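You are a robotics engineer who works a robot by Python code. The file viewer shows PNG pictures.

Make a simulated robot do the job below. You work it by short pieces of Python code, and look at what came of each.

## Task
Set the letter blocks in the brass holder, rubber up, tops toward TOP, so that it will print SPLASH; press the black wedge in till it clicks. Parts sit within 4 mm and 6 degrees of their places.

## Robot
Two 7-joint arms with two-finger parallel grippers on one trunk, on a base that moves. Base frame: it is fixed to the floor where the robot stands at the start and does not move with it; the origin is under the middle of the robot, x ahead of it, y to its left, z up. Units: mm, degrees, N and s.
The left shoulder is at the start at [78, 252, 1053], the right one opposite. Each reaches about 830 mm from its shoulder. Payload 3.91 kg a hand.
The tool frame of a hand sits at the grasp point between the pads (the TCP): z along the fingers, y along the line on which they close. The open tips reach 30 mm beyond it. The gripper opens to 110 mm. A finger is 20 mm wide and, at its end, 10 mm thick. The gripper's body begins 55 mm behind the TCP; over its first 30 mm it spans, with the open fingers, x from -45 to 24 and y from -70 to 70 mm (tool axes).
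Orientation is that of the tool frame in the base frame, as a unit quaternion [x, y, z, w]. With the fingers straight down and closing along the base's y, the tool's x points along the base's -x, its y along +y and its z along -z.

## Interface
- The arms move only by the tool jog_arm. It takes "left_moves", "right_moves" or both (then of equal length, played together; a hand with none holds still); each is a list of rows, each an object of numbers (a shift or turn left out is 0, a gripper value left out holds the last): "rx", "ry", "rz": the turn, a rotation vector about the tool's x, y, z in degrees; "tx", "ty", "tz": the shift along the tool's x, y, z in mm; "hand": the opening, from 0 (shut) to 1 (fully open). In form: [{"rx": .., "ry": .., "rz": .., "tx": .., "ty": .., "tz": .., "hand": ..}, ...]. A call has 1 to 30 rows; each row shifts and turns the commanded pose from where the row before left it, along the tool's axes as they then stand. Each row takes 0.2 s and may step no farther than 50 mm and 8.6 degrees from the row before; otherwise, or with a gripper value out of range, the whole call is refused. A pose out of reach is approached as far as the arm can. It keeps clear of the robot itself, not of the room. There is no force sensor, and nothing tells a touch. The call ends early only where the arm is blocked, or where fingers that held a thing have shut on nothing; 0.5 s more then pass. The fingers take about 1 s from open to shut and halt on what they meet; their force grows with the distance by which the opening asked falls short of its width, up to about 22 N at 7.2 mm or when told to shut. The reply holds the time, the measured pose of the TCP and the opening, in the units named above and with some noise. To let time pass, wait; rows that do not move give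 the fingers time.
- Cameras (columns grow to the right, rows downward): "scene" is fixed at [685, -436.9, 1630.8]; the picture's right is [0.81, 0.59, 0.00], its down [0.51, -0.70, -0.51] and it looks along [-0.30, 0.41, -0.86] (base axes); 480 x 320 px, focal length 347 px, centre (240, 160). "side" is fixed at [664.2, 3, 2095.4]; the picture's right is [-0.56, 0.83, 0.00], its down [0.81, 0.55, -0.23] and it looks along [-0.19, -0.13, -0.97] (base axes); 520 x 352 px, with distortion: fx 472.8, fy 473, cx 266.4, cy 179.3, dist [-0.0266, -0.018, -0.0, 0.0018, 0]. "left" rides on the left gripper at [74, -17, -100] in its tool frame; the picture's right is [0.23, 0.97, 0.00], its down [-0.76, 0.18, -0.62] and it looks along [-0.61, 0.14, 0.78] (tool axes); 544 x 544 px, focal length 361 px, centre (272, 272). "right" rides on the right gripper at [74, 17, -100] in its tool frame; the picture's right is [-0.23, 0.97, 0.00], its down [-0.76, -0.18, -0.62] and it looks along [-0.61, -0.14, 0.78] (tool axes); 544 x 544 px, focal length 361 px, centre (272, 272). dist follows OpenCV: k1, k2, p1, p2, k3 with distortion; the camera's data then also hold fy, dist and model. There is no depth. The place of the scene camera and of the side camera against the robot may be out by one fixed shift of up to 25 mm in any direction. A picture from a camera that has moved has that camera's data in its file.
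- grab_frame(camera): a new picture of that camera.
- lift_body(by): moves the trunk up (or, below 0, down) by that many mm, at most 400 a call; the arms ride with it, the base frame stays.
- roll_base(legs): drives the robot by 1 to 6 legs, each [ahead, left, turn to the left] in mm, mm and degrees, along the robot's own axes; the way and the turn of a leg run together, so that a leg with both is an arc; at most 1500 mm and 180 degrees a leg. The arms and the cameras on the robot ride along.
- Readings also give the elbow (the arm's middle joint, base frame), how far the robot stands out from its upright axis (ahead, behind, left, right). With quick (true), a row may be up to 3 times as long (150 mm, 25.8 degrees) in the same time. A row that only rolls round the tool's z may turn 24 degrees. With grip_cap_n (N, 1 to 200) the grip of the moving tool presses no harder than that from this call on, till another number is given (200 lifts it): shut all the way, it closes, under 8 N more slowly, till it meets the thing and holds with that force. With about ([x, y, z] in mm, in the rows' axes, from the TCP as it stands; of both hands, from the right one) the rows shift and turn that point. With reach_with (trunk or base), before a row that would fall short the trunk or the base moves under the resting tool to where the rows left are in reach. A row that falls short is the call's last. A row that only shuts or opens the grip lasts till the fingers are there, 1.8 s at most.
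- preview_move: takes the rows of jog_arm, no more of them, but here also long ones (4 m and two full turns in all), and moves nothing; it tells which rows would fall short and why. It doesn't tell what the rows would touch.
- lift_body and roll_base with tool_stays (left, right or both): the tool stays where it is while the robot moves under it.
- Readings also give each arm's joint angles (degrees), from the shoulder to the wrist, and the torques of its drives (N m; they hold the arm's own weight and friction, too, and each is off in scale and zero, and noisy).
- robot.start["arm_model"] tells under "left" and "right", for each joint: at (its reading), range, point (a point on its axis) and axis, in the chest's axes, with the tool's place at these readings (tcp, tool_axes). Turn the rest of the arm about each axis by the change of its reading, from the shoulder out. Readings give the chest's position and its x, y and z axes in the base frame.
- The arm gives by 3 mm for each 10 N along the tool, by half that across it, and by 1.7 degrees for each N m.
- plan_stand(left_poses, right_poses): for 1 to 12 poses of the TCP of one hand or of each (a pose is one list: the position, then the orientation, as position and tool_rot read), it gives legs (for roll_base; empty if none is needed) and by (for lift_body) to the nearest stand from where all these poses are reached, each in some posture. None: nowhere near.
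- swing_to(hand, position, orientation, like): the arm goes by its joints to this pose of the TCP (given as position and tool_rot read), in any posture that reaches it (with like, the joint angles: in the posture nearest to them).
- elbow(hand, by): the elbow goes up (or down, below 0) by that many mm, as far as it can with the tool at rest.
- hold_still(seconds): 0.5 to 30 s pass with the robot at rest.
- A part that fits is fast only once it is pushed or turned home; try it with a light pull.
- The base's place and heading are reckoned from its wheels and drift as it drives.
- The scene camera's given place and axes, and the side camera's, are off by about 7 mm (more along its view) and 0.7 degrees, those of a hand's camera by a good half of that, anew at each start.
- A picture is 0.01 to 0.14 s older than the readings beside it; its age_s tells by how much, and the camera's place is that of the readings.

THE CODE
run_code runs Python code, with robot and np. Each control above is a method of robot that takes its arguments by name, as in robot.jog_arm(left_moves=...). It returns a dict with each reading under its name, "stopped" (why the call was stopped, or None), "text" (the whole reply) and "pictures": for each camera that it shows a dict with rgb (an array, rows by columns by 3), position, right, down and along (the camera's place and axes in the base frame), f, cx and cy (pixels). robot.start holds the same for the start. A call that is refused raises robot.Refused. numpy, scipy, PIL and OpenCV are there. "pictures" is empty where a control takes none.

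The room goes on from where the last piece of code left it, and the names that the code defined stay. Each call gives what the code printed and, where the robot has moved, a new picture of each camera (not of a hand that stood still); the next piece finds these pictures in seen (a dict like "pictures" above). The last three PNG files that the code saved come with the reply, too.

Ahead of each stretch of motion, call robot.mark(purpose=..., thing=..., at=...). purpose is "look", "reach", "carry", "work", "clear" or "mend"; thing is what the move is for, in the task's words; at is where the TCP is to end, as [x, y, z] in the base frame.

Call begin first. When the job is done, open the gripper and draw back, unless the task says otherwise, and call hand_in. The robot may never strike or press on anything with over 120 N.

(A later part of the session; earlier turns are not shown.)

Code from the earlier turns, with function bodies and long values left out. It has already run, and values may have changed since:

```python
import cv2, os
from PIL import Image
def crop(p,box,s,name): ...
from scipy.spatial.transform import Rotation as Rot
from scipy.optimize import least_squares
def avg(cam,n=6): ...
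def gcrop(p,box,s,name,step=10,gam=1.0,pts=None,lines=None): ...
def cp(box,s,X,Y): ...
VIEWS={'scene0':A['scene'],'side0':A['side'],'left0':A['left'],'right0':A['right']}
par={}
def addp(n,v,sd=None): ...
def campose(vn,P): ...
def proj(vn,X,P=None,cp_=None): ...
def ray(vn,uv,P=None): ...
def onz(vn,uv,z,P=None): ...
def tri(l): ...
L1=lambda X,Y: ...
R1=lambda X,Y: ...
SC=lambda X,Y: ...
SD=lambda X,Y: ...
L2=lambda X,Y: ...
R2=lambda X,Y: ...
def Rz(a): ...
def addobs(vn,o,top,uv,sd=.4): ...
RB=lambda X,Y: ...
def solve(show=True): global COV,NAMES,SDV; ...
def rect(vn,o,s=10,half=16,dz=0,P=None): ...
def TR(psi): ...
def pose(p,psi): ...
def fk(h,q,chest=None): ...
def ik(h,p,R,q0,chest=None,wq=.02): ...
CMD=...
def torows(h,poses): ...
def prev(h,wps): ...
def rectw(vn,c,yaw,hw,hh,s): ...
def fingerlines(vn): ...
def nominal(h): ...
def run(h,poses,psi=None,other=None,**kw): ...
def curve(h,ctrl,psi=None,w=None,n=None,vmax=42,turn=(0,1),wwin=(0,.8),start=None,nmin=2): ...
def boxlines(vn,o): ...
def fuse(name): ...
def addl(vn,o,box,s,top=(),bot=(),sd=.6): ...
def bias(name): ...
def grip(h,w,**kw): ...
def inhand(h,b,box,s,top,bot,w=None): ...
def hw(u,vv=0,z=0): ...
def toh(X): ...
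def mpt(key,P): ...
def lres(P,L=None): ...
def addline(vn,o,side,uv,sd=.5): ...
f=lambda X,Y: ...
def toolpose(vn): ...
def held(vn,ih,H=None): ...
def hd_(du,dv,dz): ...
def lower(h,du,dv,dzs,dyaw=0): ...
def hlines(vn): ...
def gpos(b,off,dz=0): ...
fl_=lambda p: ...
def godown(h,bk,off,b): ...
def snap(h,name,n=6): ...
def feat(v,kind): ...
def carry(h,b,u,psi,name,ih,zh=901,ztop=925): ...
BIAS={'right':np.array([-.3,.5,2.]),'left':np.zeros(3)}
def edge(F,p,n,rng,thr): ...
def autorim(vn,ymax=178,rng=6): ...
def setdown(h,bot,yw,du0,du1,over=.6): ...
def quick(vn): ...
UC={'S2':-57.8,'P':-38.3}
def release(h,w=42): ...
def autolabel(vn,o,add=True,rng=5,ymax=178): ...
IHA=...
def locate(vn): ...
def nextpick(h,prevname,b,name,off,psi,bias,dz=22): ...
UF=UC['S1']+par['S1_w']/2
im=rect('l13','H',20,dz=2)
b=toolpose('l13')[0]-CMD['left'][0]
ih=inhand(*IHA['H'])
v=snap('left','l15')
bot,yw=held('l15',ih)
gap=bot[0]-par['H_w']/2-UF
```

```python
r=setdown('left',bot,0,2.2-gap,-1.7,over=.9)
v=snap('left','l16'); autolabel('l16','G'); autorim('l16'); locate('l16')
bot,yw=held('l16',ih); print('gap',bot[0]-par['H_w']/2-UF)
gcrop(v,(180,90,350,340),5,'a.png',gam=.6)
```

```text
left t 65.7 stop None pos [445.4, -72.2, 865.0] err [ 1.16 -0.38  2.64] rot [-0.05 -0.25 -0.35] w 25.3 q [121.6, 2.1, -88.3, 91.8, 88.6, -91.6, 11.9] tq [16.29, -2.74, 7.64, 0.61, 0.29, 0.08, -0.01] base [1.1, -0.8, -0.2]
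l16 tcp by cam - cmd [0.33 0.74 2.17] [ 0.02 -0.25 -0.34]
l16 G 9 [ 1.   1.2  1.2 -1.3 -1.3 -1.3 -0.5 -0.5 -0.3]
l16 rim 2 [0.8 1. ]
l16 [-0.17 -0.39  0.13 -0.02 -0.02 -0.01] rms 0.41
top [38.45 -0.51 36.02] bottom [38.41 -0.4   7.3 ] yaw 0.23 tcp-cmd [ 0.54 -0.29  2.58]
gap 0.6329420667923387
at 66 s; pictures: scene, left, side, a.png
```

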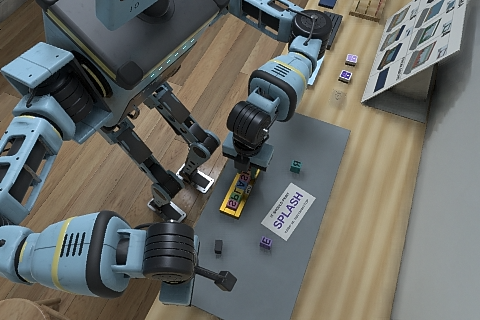

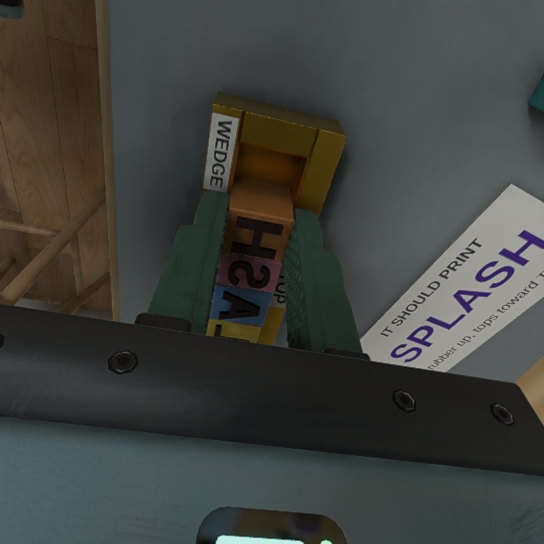

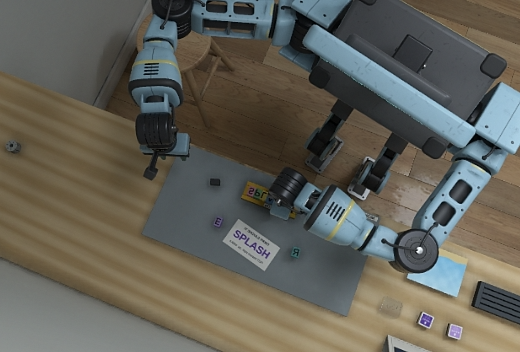

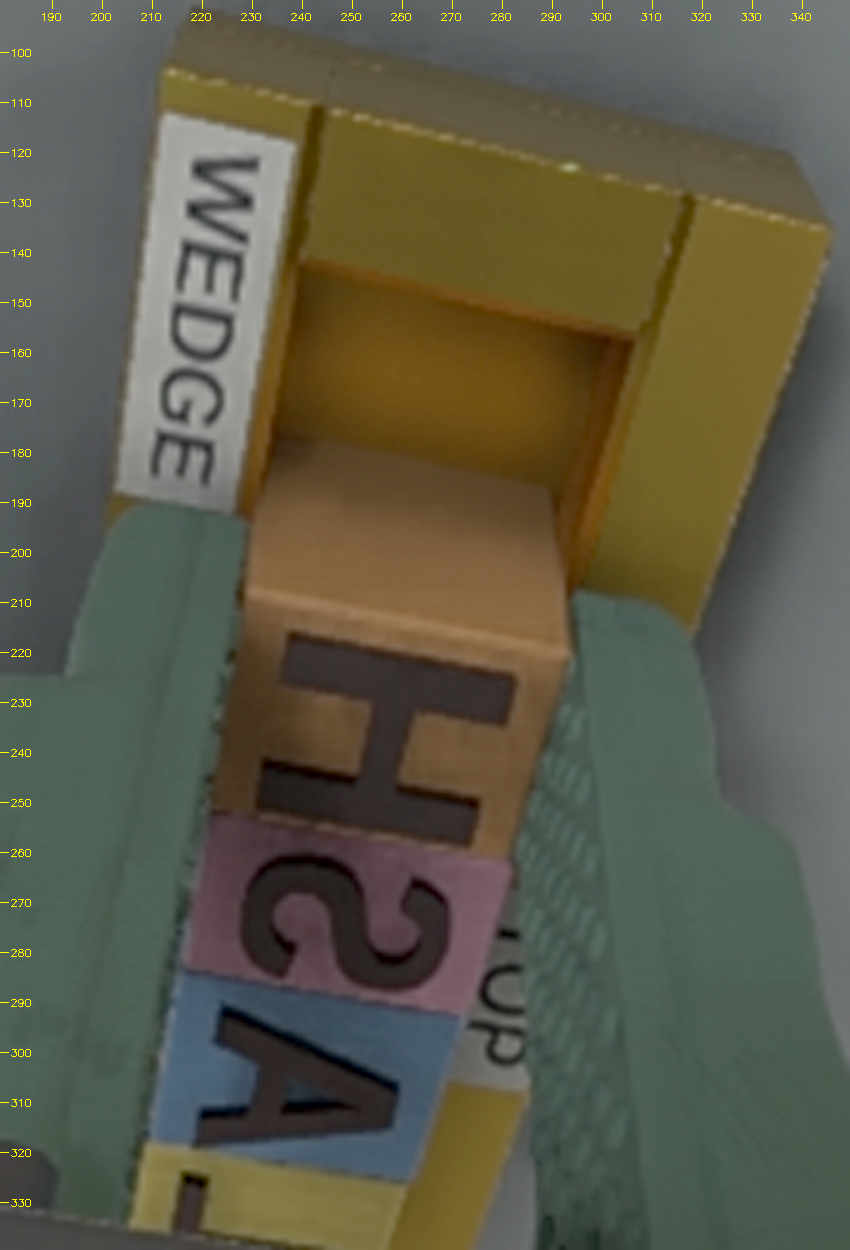

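```python
r=lower('left',0,.2,[1.2])
park=np.array([405,140,1010.])
robot.mark(purpose='clear',thing='letter block H',at=fl_(park))
ps,st=release('left')
ps+=curve('left',[st[0]+[-3,15,55],park],w=110,start=st)
run('left',ps)
vl=snap('left','l17',10)
GD=10.
robot.mark(purpose='reach',thing='black wedge',at=fl_(gpos('W',3.5)))
tgt=gpos('W',3.5,22)-np.array([-.5,-.8,1]); psi=par['W_yaw']+90.2; p0=CMD['right'][0]
r=run('right',curve('right',[[tgt[0]+1,tgt[1]-8,920],tgt],psi),psi)
v=snap('right','r9')
gcrop(v,(220,130,360,270),8,'a.png',gam=.45,lines=boxlines('r9','W'))
gcrop(vl,(190,250,310,360),8,'b.png',gam=.7)
print({k:round(x,2) for k,x in par.items() if k.startswith('W_')})
```

```text
left t 66.1 stop None pos [445.4, -72.3, 864.5] err [ 0.96 -0.52  3.34] rot [-0.13 -0.34 -0.44] w 25.3 q [121.5, 2.1, -88.3, 91.9, 88.5, -91.6, 12.0] tq [15.67, -1.81, 6.98, 0.29, 0.26, 0.08, -0.05] base [1.1, -0.8, -0.2]
left t 69.0 stop None pos [405.3, 138.6, 1009.9] err [ 0.3 -1.4 -0.1] rot [ 0.07  0.09 -0.35] w 110.0 q [136.7, 37.8, -78.4, 119.3, 109.9, -101.7, 6.9] tq [14.6, -2.58, 6.39, -2.21, 0.07, -0.3, 0.02] base [1.1, -0.8, -0.2]
l17 tcp by cam - cmd [ 0.75 -1.15  0.03] [ 0.11  0.06 -0.41]
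right t 70.5 stop None pos [504.1, -264.2, 876.2] err [ 0.66 -0.06 -0.53] rot [ 0.11  0.03 -0.22] w 42.1 q [130.3, 52.5, -97.5, 107.7, -86.0, 87.1, 24.1] tq [15.75, -0.39, 7.01, -0.79, 0.07, -0.15, 0.0] base [1.1, -0.8, -0.2]
r9 tcp by cam - cmd [ 0.25 -0.24  0.29] [-0.    0.02 -0.19]
{'W_D': np.float64(25.55), 'W_H': np.float64(26.23), 'W_wb': np.float64(12.31), 'W_x': np.float64(499.93), 'W_y': np.float64(-266.73), 'W_yaw': np.float64(-59.24), 'W_w': np.float64(15.49)}
at 71 s; pictures: scene, right, left, side, a.png, b.png
```

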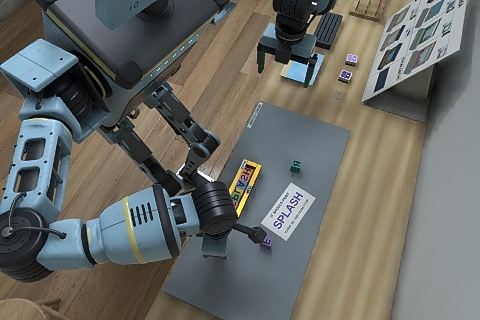

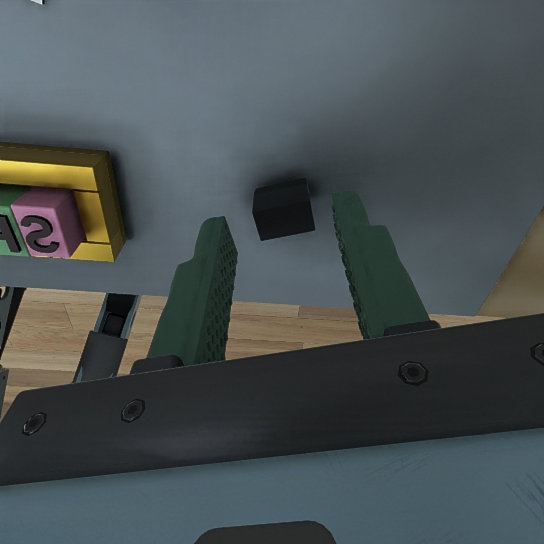

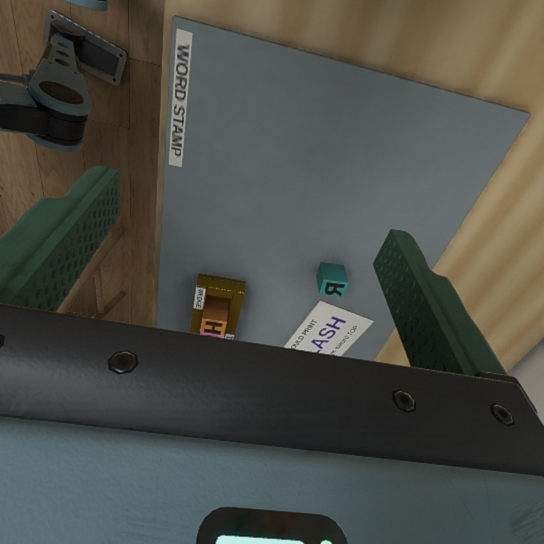

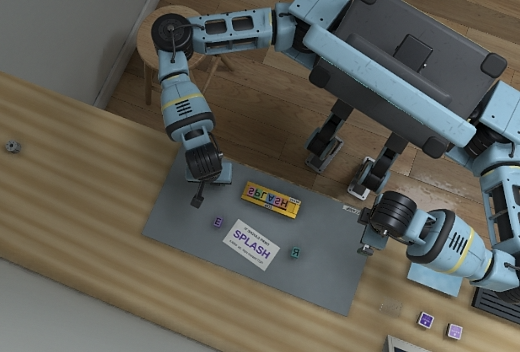

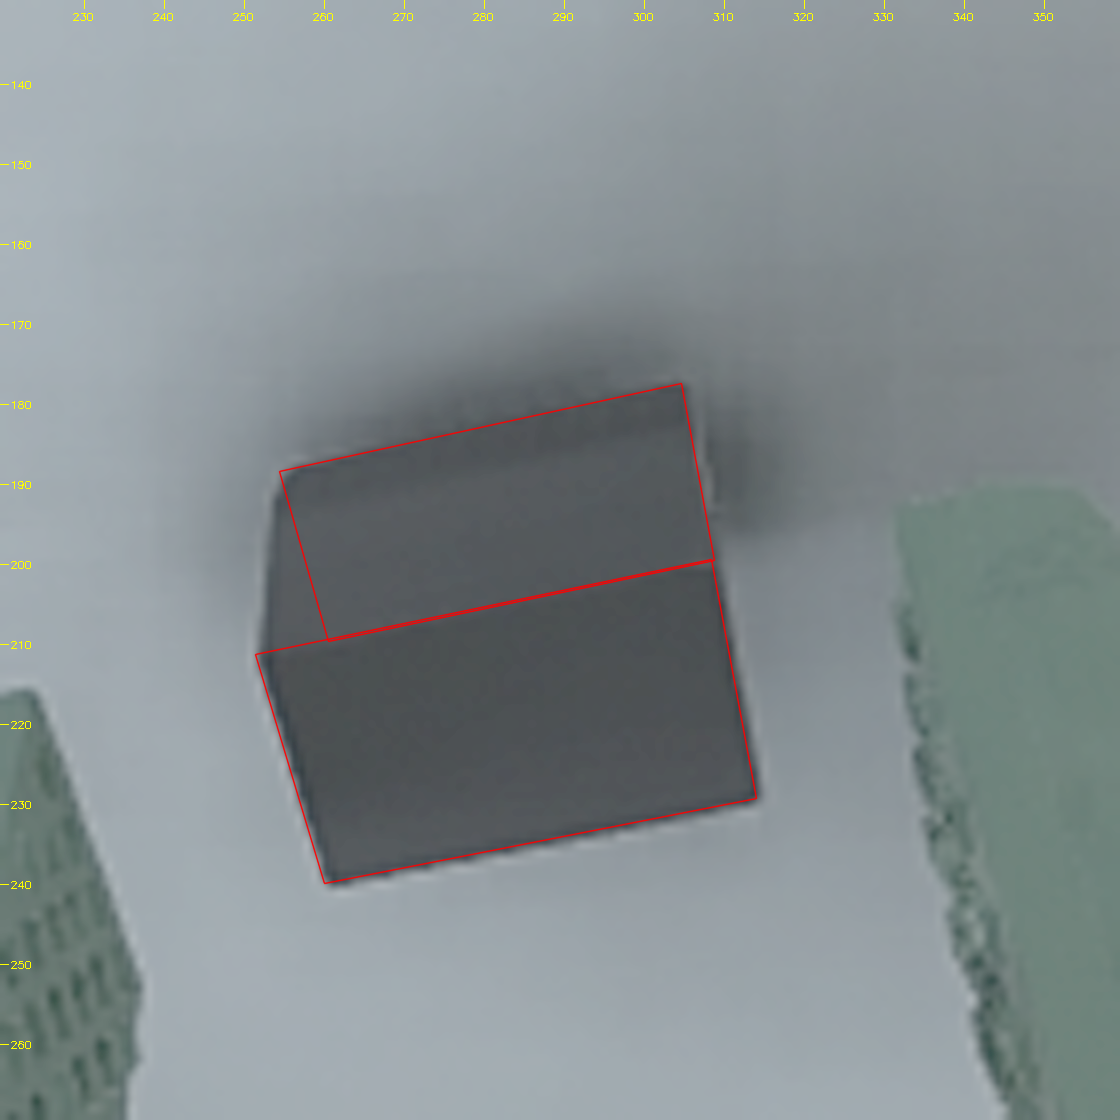

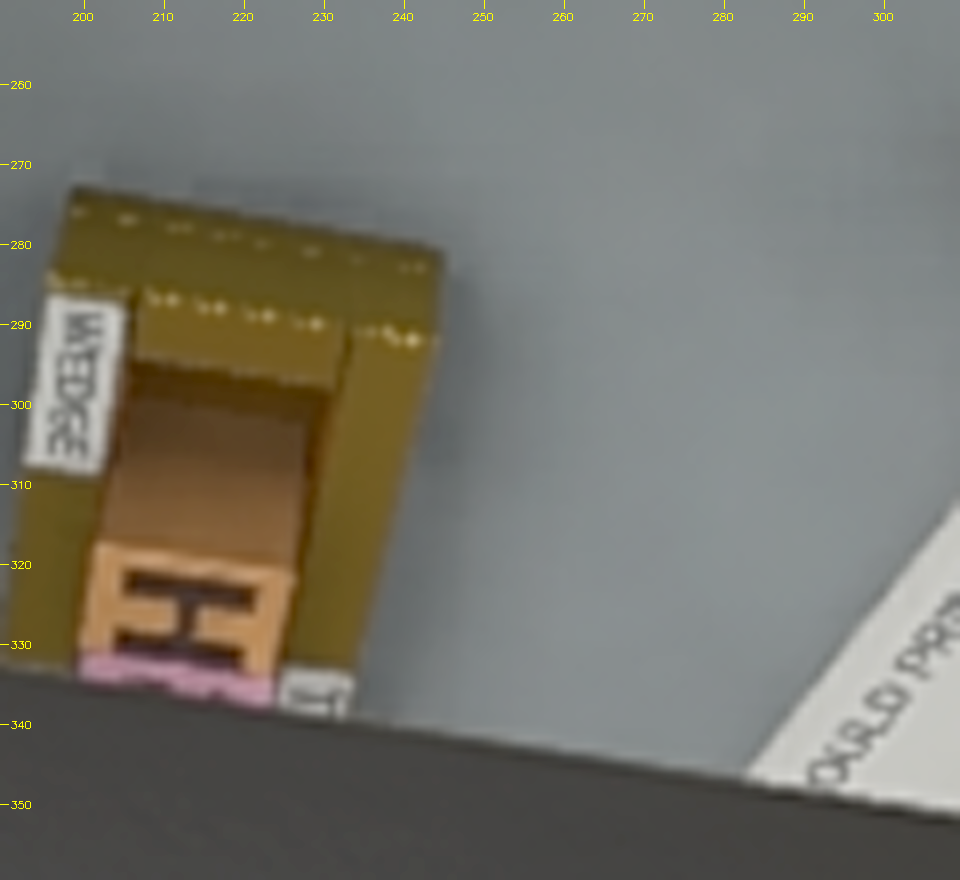

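```python
addl('r9','W',(220,130),8,[(258,656),(714,563),(761,803),(328,888)],[(281,475),(684,384)])
quick('r9'); GD=8.3
b=toolpose('r9')[0]-CMD['right'][0]; print(b)
psi=CMD['right'][2]
ps=curve('right',[gpos('W',3.6)-b],psi,n=2); ps.append((ps[-1][0],ps[-1][1],None)); ps.append((ps[-1][0],ps[-1][1],0))
r=run('right',ps,psi,grip_cap_n=200)
v=snap('right','r10')
gcrop(v,(220,160,360,300),8,'a.png',gam=.4)
```

```text
r9 [ 0.03  0.18 -0.18  0.01 -0.01  0.  ] rms 0.25
[ 0.49  0.12 -0.33]
right t 72.2 stop None pos [501.9, -265.2, 858.4] err [-0.64 -0.19  0.63] rot [ 0.11  0.03 -0.22] w 25.0 q [128.3, 52.9, -98.2, 108.3, -87.9, 85.3, 24.2] tq [14.47, -0.39, 6.37, -1.05, -0.02, 0.05, 0.1] base [1.1, -0.8, -0.2]
r10 tcp by cam - cmd [-1.32 -1.69  0.35] [ 0.18 -0.01 -0.23]
at 72 s; pictures: scene, right, side, a.png
```

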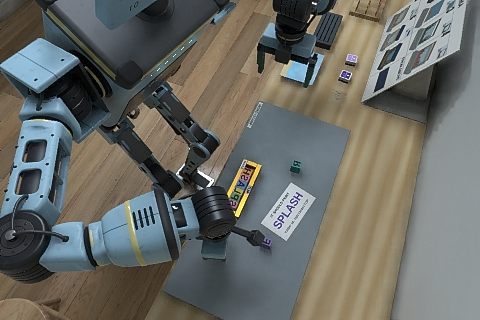

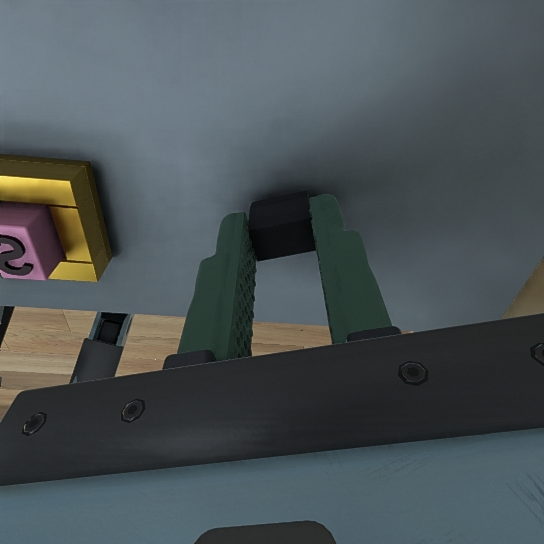

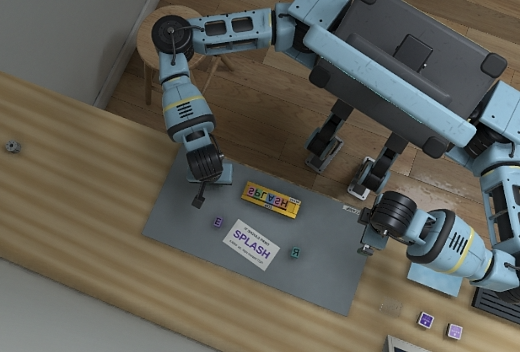

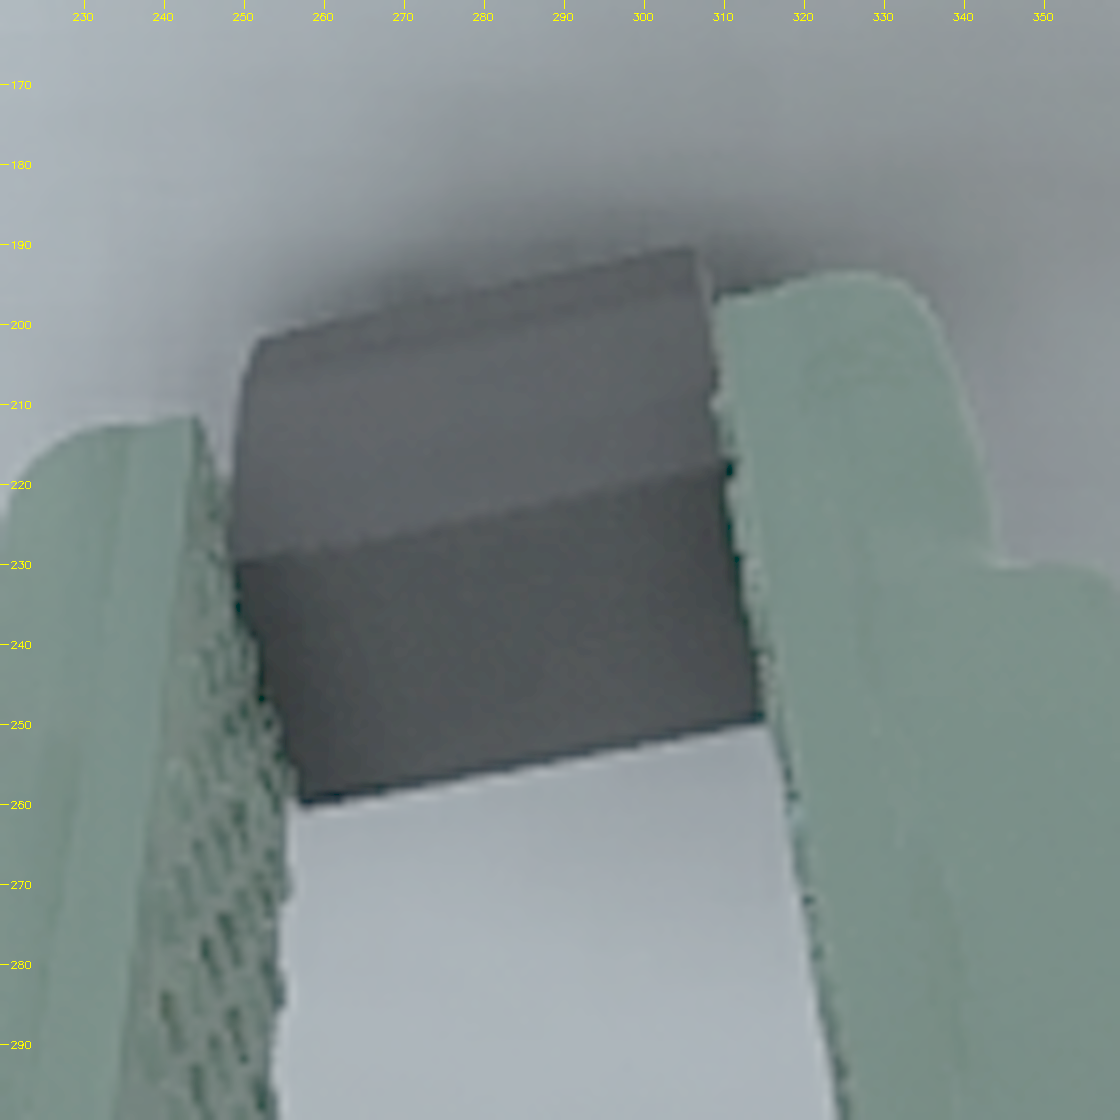

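```python
def inhand2(h,box,s,top,bot,z0=21.3,sz=1.,sp=.7):
    D,H,w,wb=par['W_D'],par['W_H'],par['W_w'],par['W_wb']
    def M(x,k): return np.array([x[0],x[1],x[2]])+Rot.from_rotvec(np.radians([0,x[3],x[4]])).apply([k[0]*(w if k[2] else wb)/2,k[1]*D/2,0 if k[2] else H])
    x0=np.array([-3,0,z0,0,0.]); ob=[]
    for t,l in((1,top),(0,bot)):
        for a in l:
            uv=np.array(cp(box,s,*a)); ks=[(i,j,t) for i in((-1,1) if t else (1,)) for j in(-1,1)]
            ob.append((min(ks,key=lambda k:np.linalg.norm(proj(h+'T',M(x0,k))[0]-uv)),uv))
    s_=least_squares(lambda x:np.r_[np.concatenate([(proj(h+'T',M(x,k))[0]-uv)/.5 for k,uv in ob]),x[3]/sp,x[4]/.5,(x[2]-z0)/sz],x0)
    print('in hand',s_.x,'rms',np.sqrt(np.mean(s_.fun**2))); return s_.x
ih=inhand2('right',(220,160),8,[(229,561),(726,458),(768,722),(299,811)],[(257,341),(698,243)])
BIAS['right']=np.array([.5,0,1.5])
r=carry('right','W',58.0,par['hyaw']+90.2,'black wedge',ih,zh=902,ztop=928)
v=snap('right','r11'); autolabel('r11','G',ymax=205); autorim('r11')
gcrop(v,(170,90,390,340),5,'a.png',gam=.6,lines=hlines('r11'))
```

```text
in hand [-2.47 -0.11 22.03  0.08  0.2 ] rms 1.1315463059046502
right t 75.1 stop None pos [440.8, -51.4, 900.5] err [ 0.71 -0.37  0.  ] rot [-0.07 -0.09 -0.04] w 25.0 q [131.4, 23.2, -92.9, 110.1, -82.5, 87.8, -16.1] tq [15.59, 0.69, 7.01, -1.39, -0.1, -0.08, 0.16] base [1.1, -0.8, -0.2]
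r11 tcp by cam - cmd [ 1.07 -0.27  1.02] [-0.02 -0.2  -0.07]
r11 G 9 [-0.3 -0.4 -0.5  1.9  1.8  1.8  0.7  0.8  0.9]
r11 rim 2 [-0.5 -0.5]
at 75 s; pictures: scene, right, side, a.png
```

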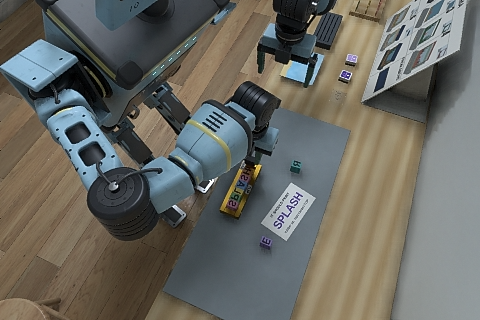

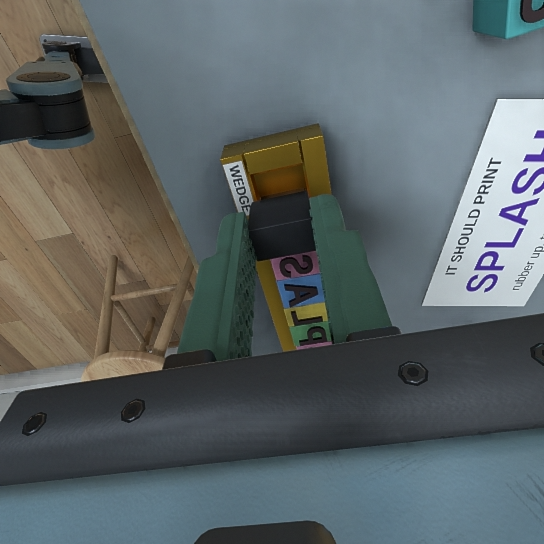

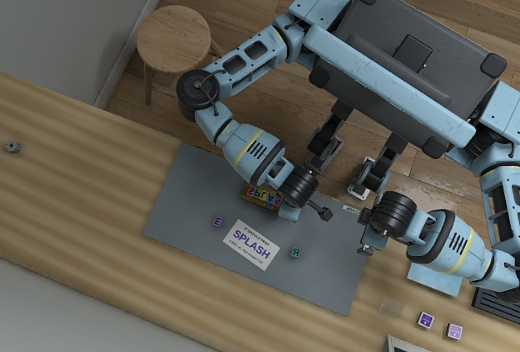

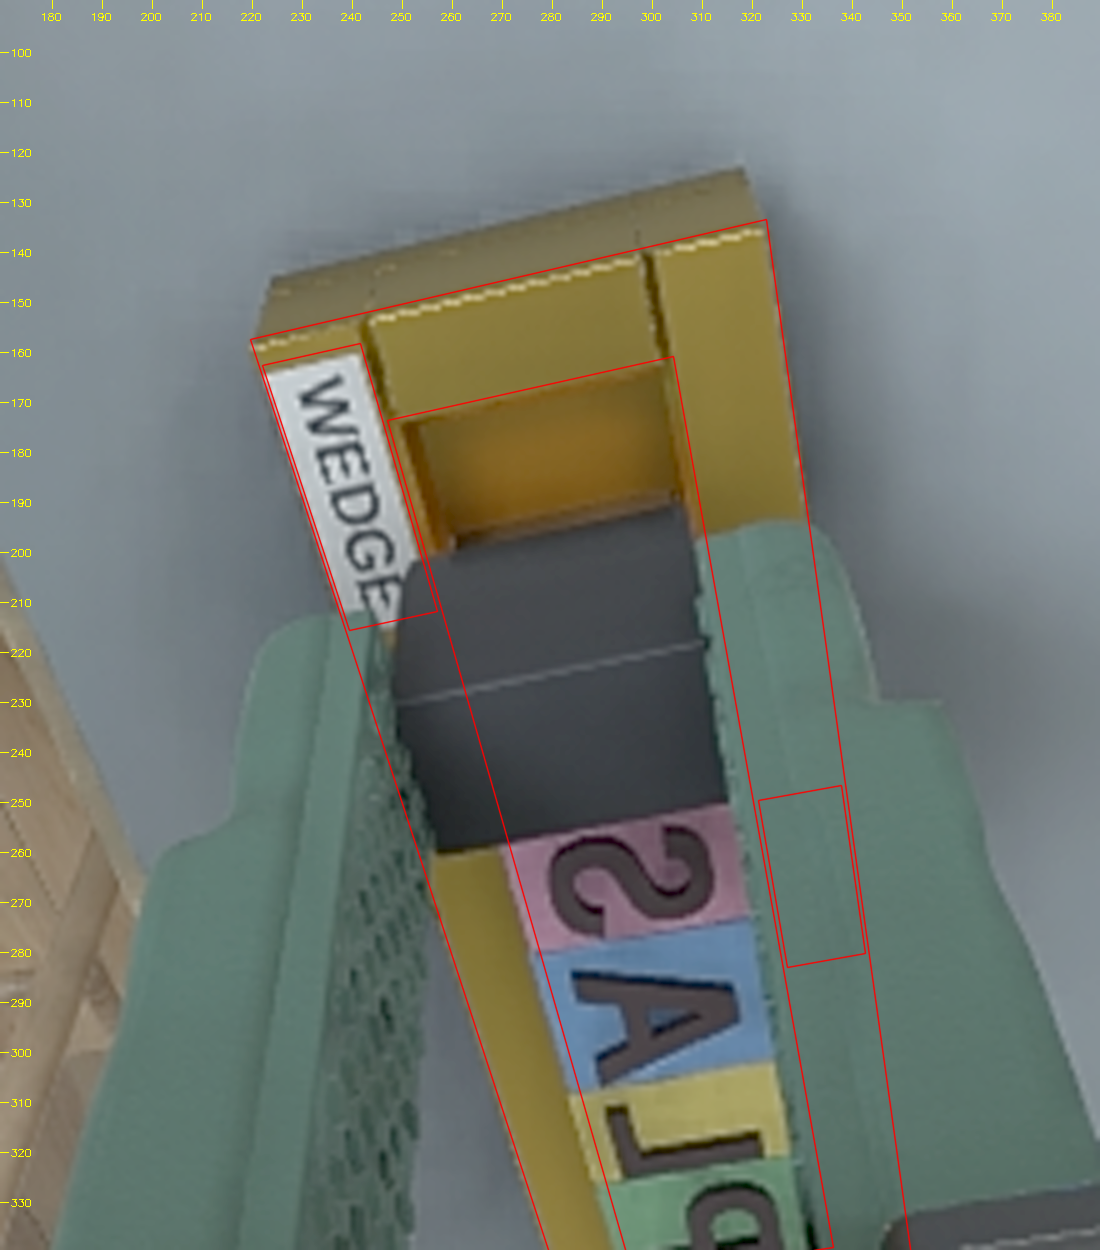

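```python
addl('r11','ho',(170,90),5,[(250,346),(768,228)],[(272,278),(745,166)])
locate('r11')
bot,yw=held('r11',ih,par['W_H'])
print('H foot',[toh(onz('r11',cp((170,90),5,*a),par['zm']+par['fl'])) for a in [(456,536),(670,491)]])
assert abs(bot[0]-58)<2.5 and abs(bot[1])<2
def force(h,r,r0):
    q=np.array(r[h+'_joint angles']); J=np.array([(fk(h,q+np.eye(7)[i]*.1)[0]-fk(h,q)[0])/np.radians(.1)/1000 for i in range(7)])
    return -np.linalg.lstsq(J,np.array(r[h+'_joint torques'])-r0[h+'_joint torques'],rcond=None)[0]
rfree=r
r=setdown('right',bot,yw*.5,58.1-bot[0],0,over=1.5)
v=snap('right','r12'); autolabel('r12','G',ymax=205); autorim('r12'); locate('r12')
bot,yw=held('r12',ih,par['W_H']); print(force('right',r,rfree))
gcrop(v,(190,130,370,320),6,'a.png',gam=.5,lines=hlines('r12'))
vl2=avg('left',10); gcrop(vl2,(170,240,290,350),8,'b.png',gam=.6)
```

```text
r11 [ 0.03  0.54 -0.34  0.05  0.   -0.01] rms 0.42
top [58.18  0.38 69.09] bottom [58.2   0.45 42.86] yaw -0.05 tcp-cmd [0.88 0.28 0.13]
H foot [array([ 47.96, -12.61,   5.63]), array([47.89, 11.93,  5.63])]
right t 76.7 stop None pos [440.0, -51.8, 864.8] err [ 0.32 -0.58  3.04] rot [-0.09  0.07 -0.22] w 25.0 q [127.8, 23.0, -95.4, 110.5, -86.9, 85.3, -15.5] tq [14.48, -0.35, 6.27, -1.14, -0.02, -0.47, 0.03] base [1.1, -0.8, -0.2]
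r12 tcp by cam - cmd [0.32 0.08 1.62] [ 0.01  0.06 -0.25]
r12 G 3 [2.2 2.2 2.2]
r12 rim 0 []
r12 [-0.13  0.65 -0.28  0.05 -0.01  0.  ] rms 0.44
top [58.41 -0.81 32.24] bottom [58.46 -0.84  6.02] yaw -0.22 tcp-cmd [0.18 0.44 2.02]
[ 0.37 -2.32  3.22]
at 77 s; pictures: scene, right, side, a.png, b.png
```

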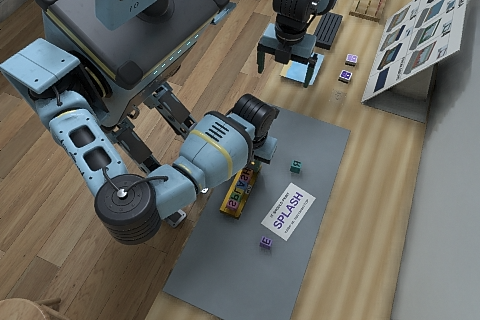

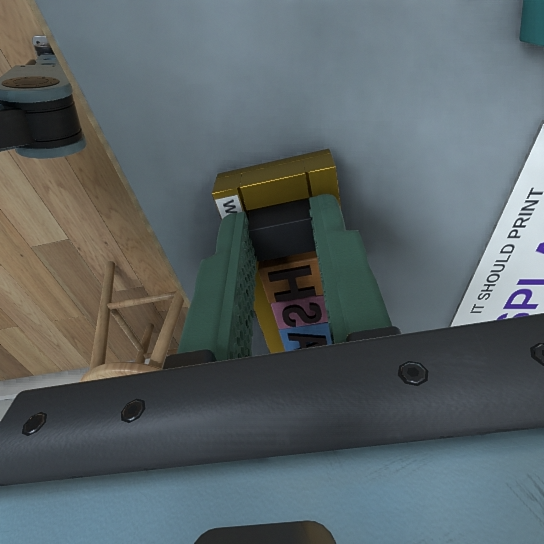

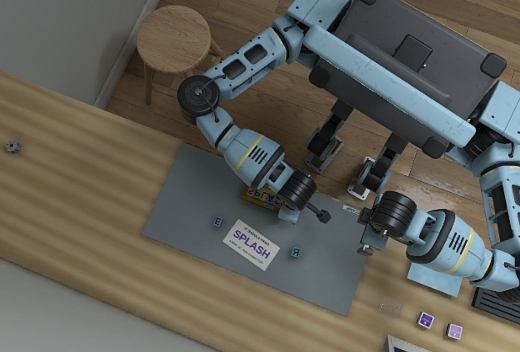

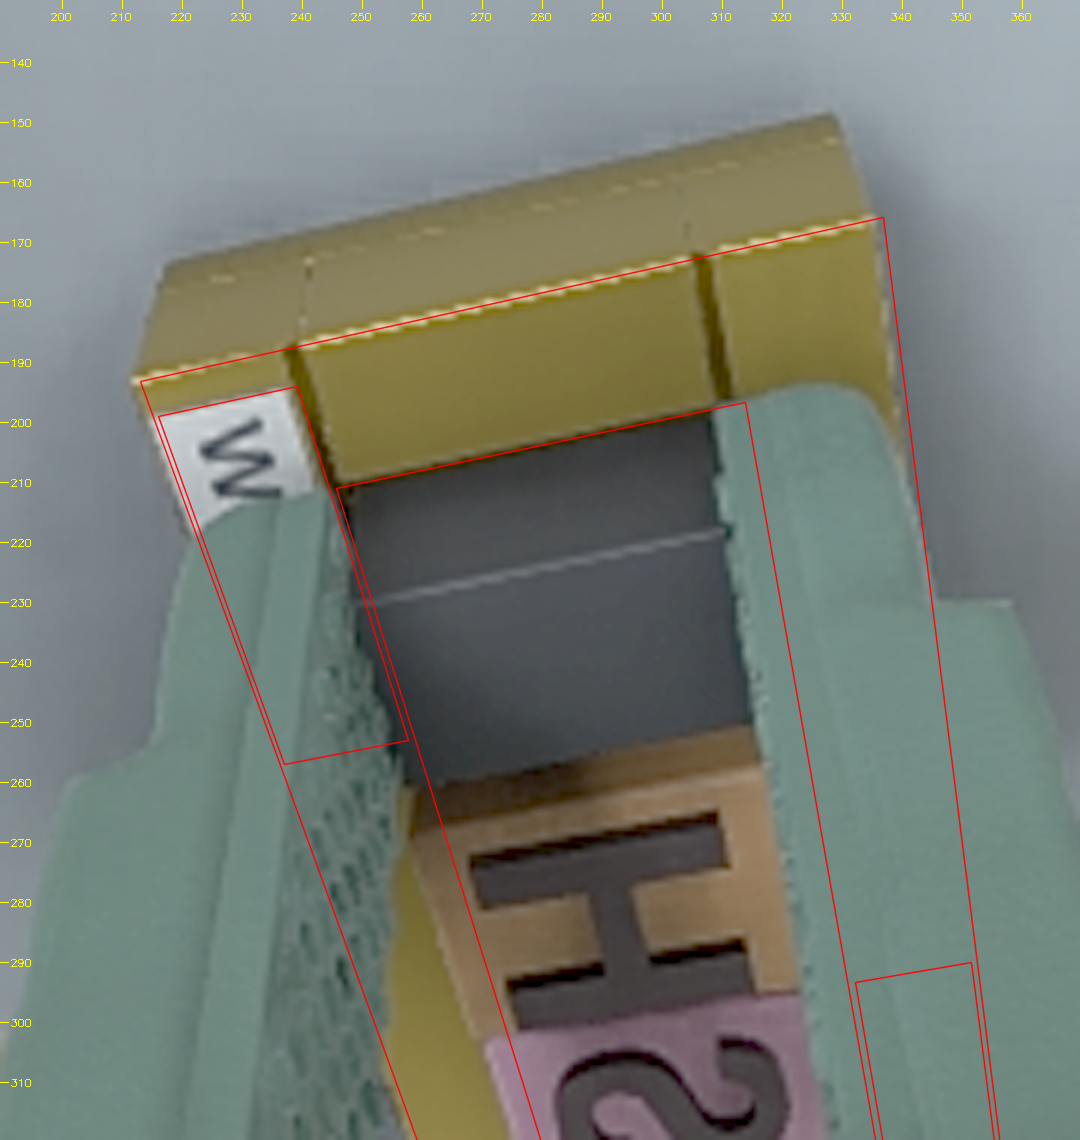

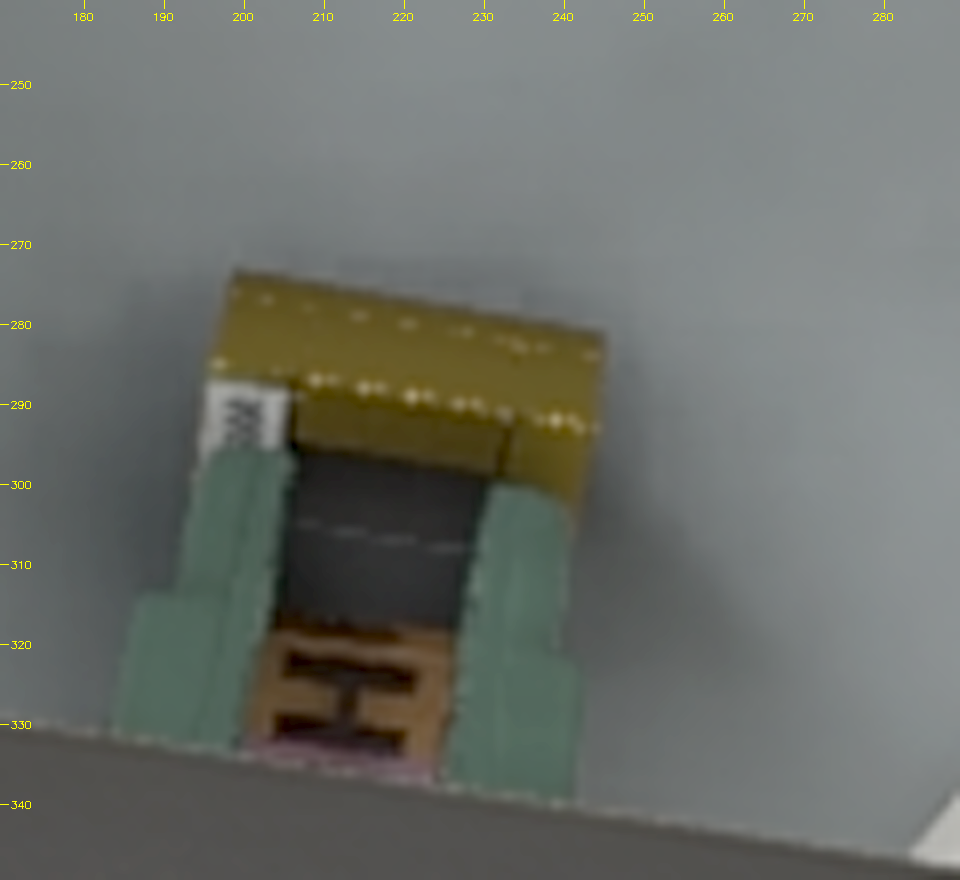

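```python
robot.mark(purpose='work',thing='black wedge',at=fl_([440,-51.5,864]))
zc=CMD['right'][0][2]; print(zc)
r=lower('right',0,.3,[2,4,6,7,7])
v=snap('right','r13'); print(force('right',r,rfree))
gcrop(v,(190,130,370,320),6,'a.png',gam=.5)
vl3=avg('left',10); gcrop(vl3,(170,240,290,350),8,'b.png',gam=.6)
```

```text
861.763576264568
right t 77.7 stop None pos [439.9, -51.8, 864.7] err [-0.07 -0.64  9.94] rot [-0.05 -0.25 -0.22] w 25.0 q [127.6, 23.1, -95.4, 110.5, -87.3, 85.3, -15.5] tq [8.96, -1.05, 1.87, -0.48, -0.28, -0.83, 0.06] base [1.1, -0.8, -0.2]
r13 tcp by cam - cmd [-0.69  0.88  8.14] [-0.   -0.31 -0.3 ]
[ 0.67 -3.82 17.95]
at 78 s; pictures: scene, side, a.png, b.png
```

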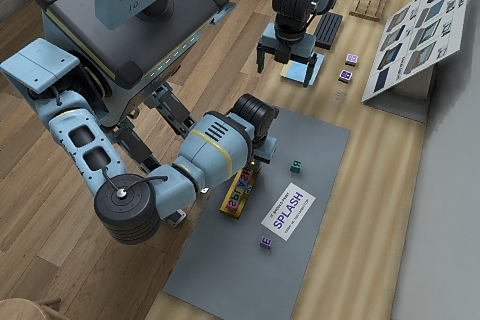

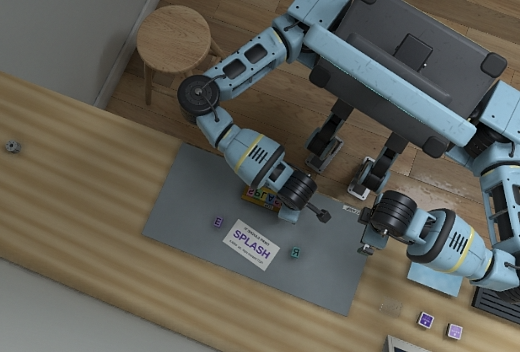

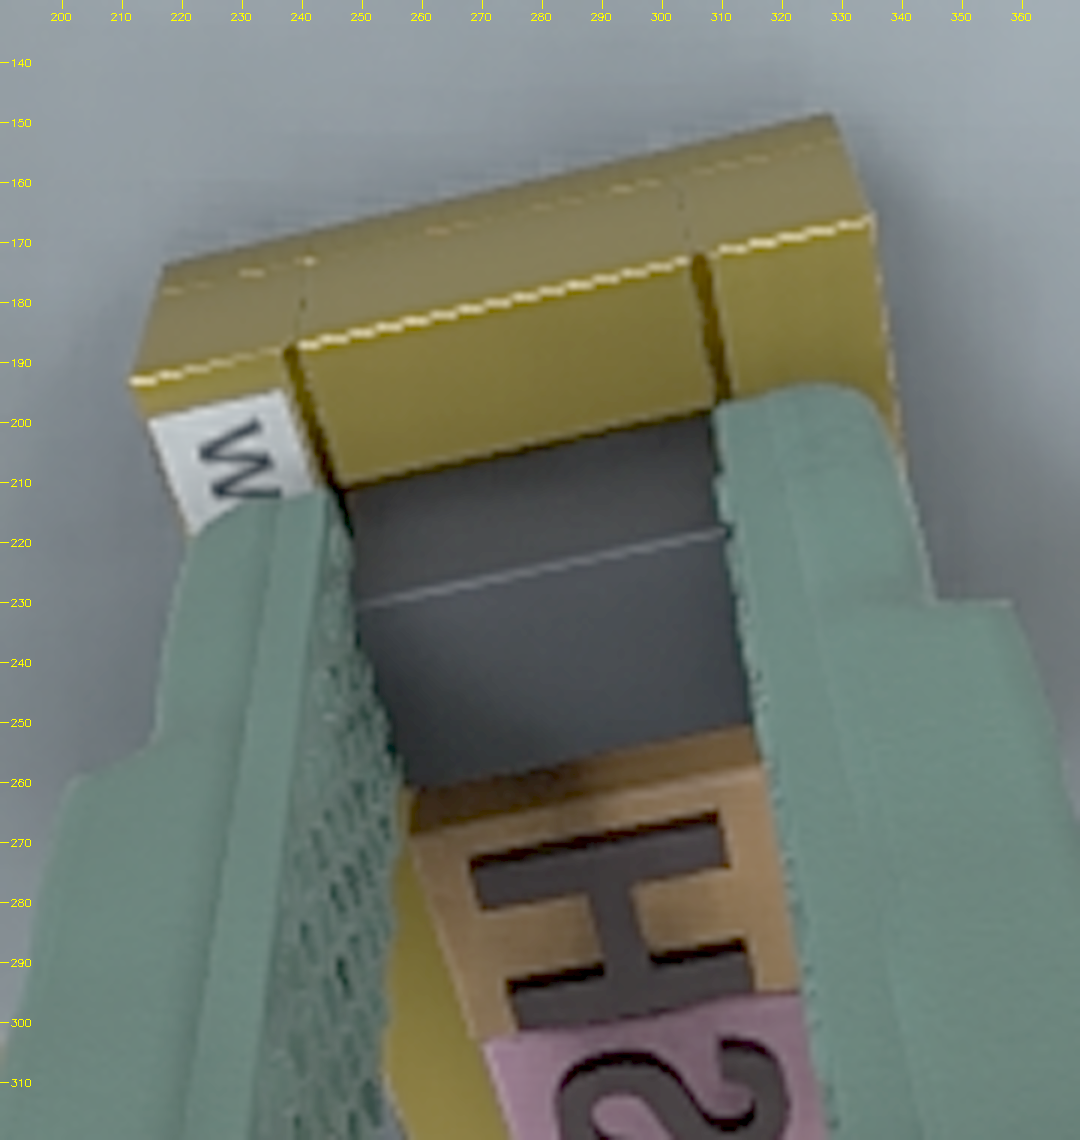

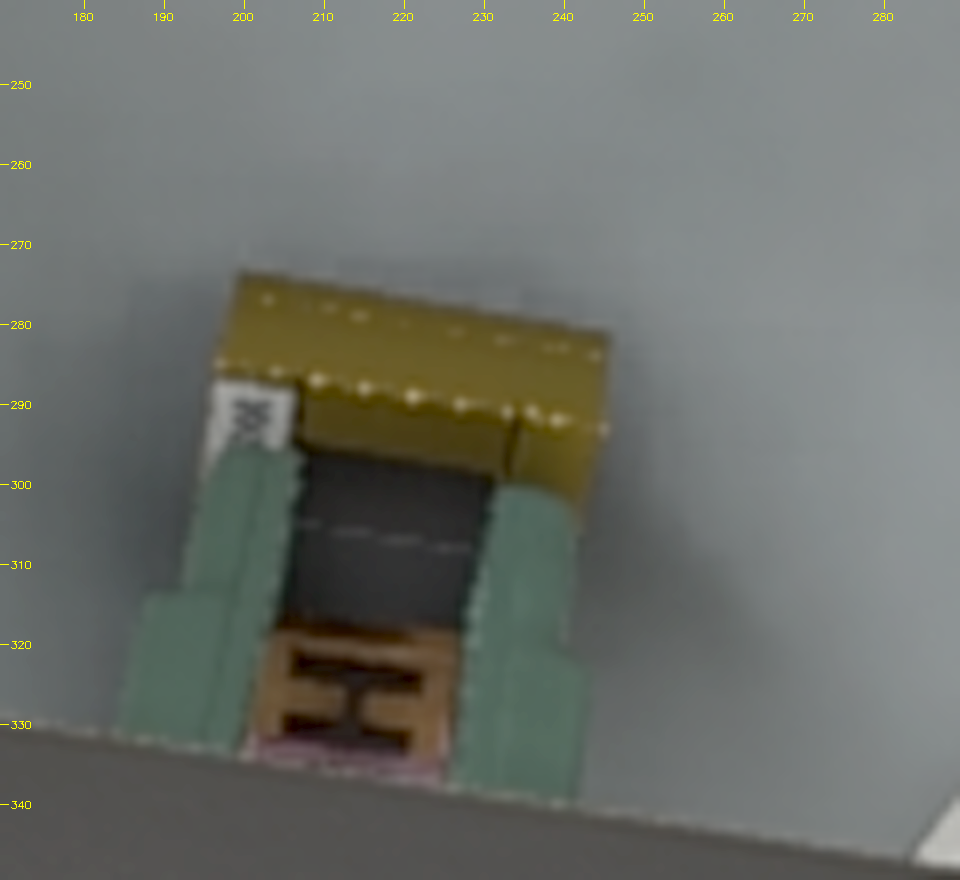

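```python
r=lower('right',0,0,[-5,-9,-11])
v=snap('right','r14'); print(CMD['right'][0],force('right',r,rfree))
def shift(a,b,box):
    x0,y0,x1,y1=box; f=lambda p:cv2.GaussianBlur(p['rgb'][y0:y1,x0:x1].astype(np.float32).mean(2),(0,0),.8)
    M=np.eye(2,3,dtype=np.float32); cc,M=cv2.findTransformECC(f(a),f(b),M,cv2.MOTION_TRANSLATION,(3,100,1e-6),None,1); return M[:,2],round(cc,3)
for a in ('r12','r13'): print(a,'holder',shift(VIEWS[a],v,(205,140,345,192)),'letters',shift(VIEWS[a],v,(268,268,318,335)))
gcrop(v,(190,130,370,320),6,'a.png',gam=.5)
vl4=avg('left',10); gcrop(vl4,(170,240,290,350),8,'b.png',gam=.6)
print('left cam: holder',shift(vl3,vl4,(190,265,252,292)),'R',shift(vl3,vl4,(310,255,355,300)),'finger',shift(vl3,vl4,(180,305,200,328)))
```

```text
right t 78.5 stop None pos [440.0, -51.8, 864.7] err [ 0.03 -0.64 -1.06] rot [ 0.02 -0.16 -0.22] w 25.0 q [127.7, 23.2, -95.2, 110.8, -87.1, 85.3, -15.4] tq [17.59, 0.78, 7.97, -0.6, 0.09, 0.15, 0.07] base [1.1, -0.8, -0.2]
r14 tcp by cam - cmd [ 0.4  -0.74 -2.59] [ 0.1  -0.21 -0.18]
[439.97 -51.16 865.76] [ 2.36  1.79 -5.7 ]
r12 holder (array([-0.2 ,  0.04], dtype=float32), 0.995) letters (array([-0.12,  0.12], dtype=float32), 0.997)
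r13 holder (array([-0.08, -0.04], dtype=float32), 0.997) letters (array([-0.14,  0.01], dtype=float32), 0.997)
left cam: holder (array([-1.05, -0.11], dtype=float32), 0.987) R (array([-0.99,  0.11], dtype=float32), 0.993) finger (array([-1.03, -0.13], dtype=float32), 0.841)
at 79 s; pictures: scene, side, a.png, b.png
```

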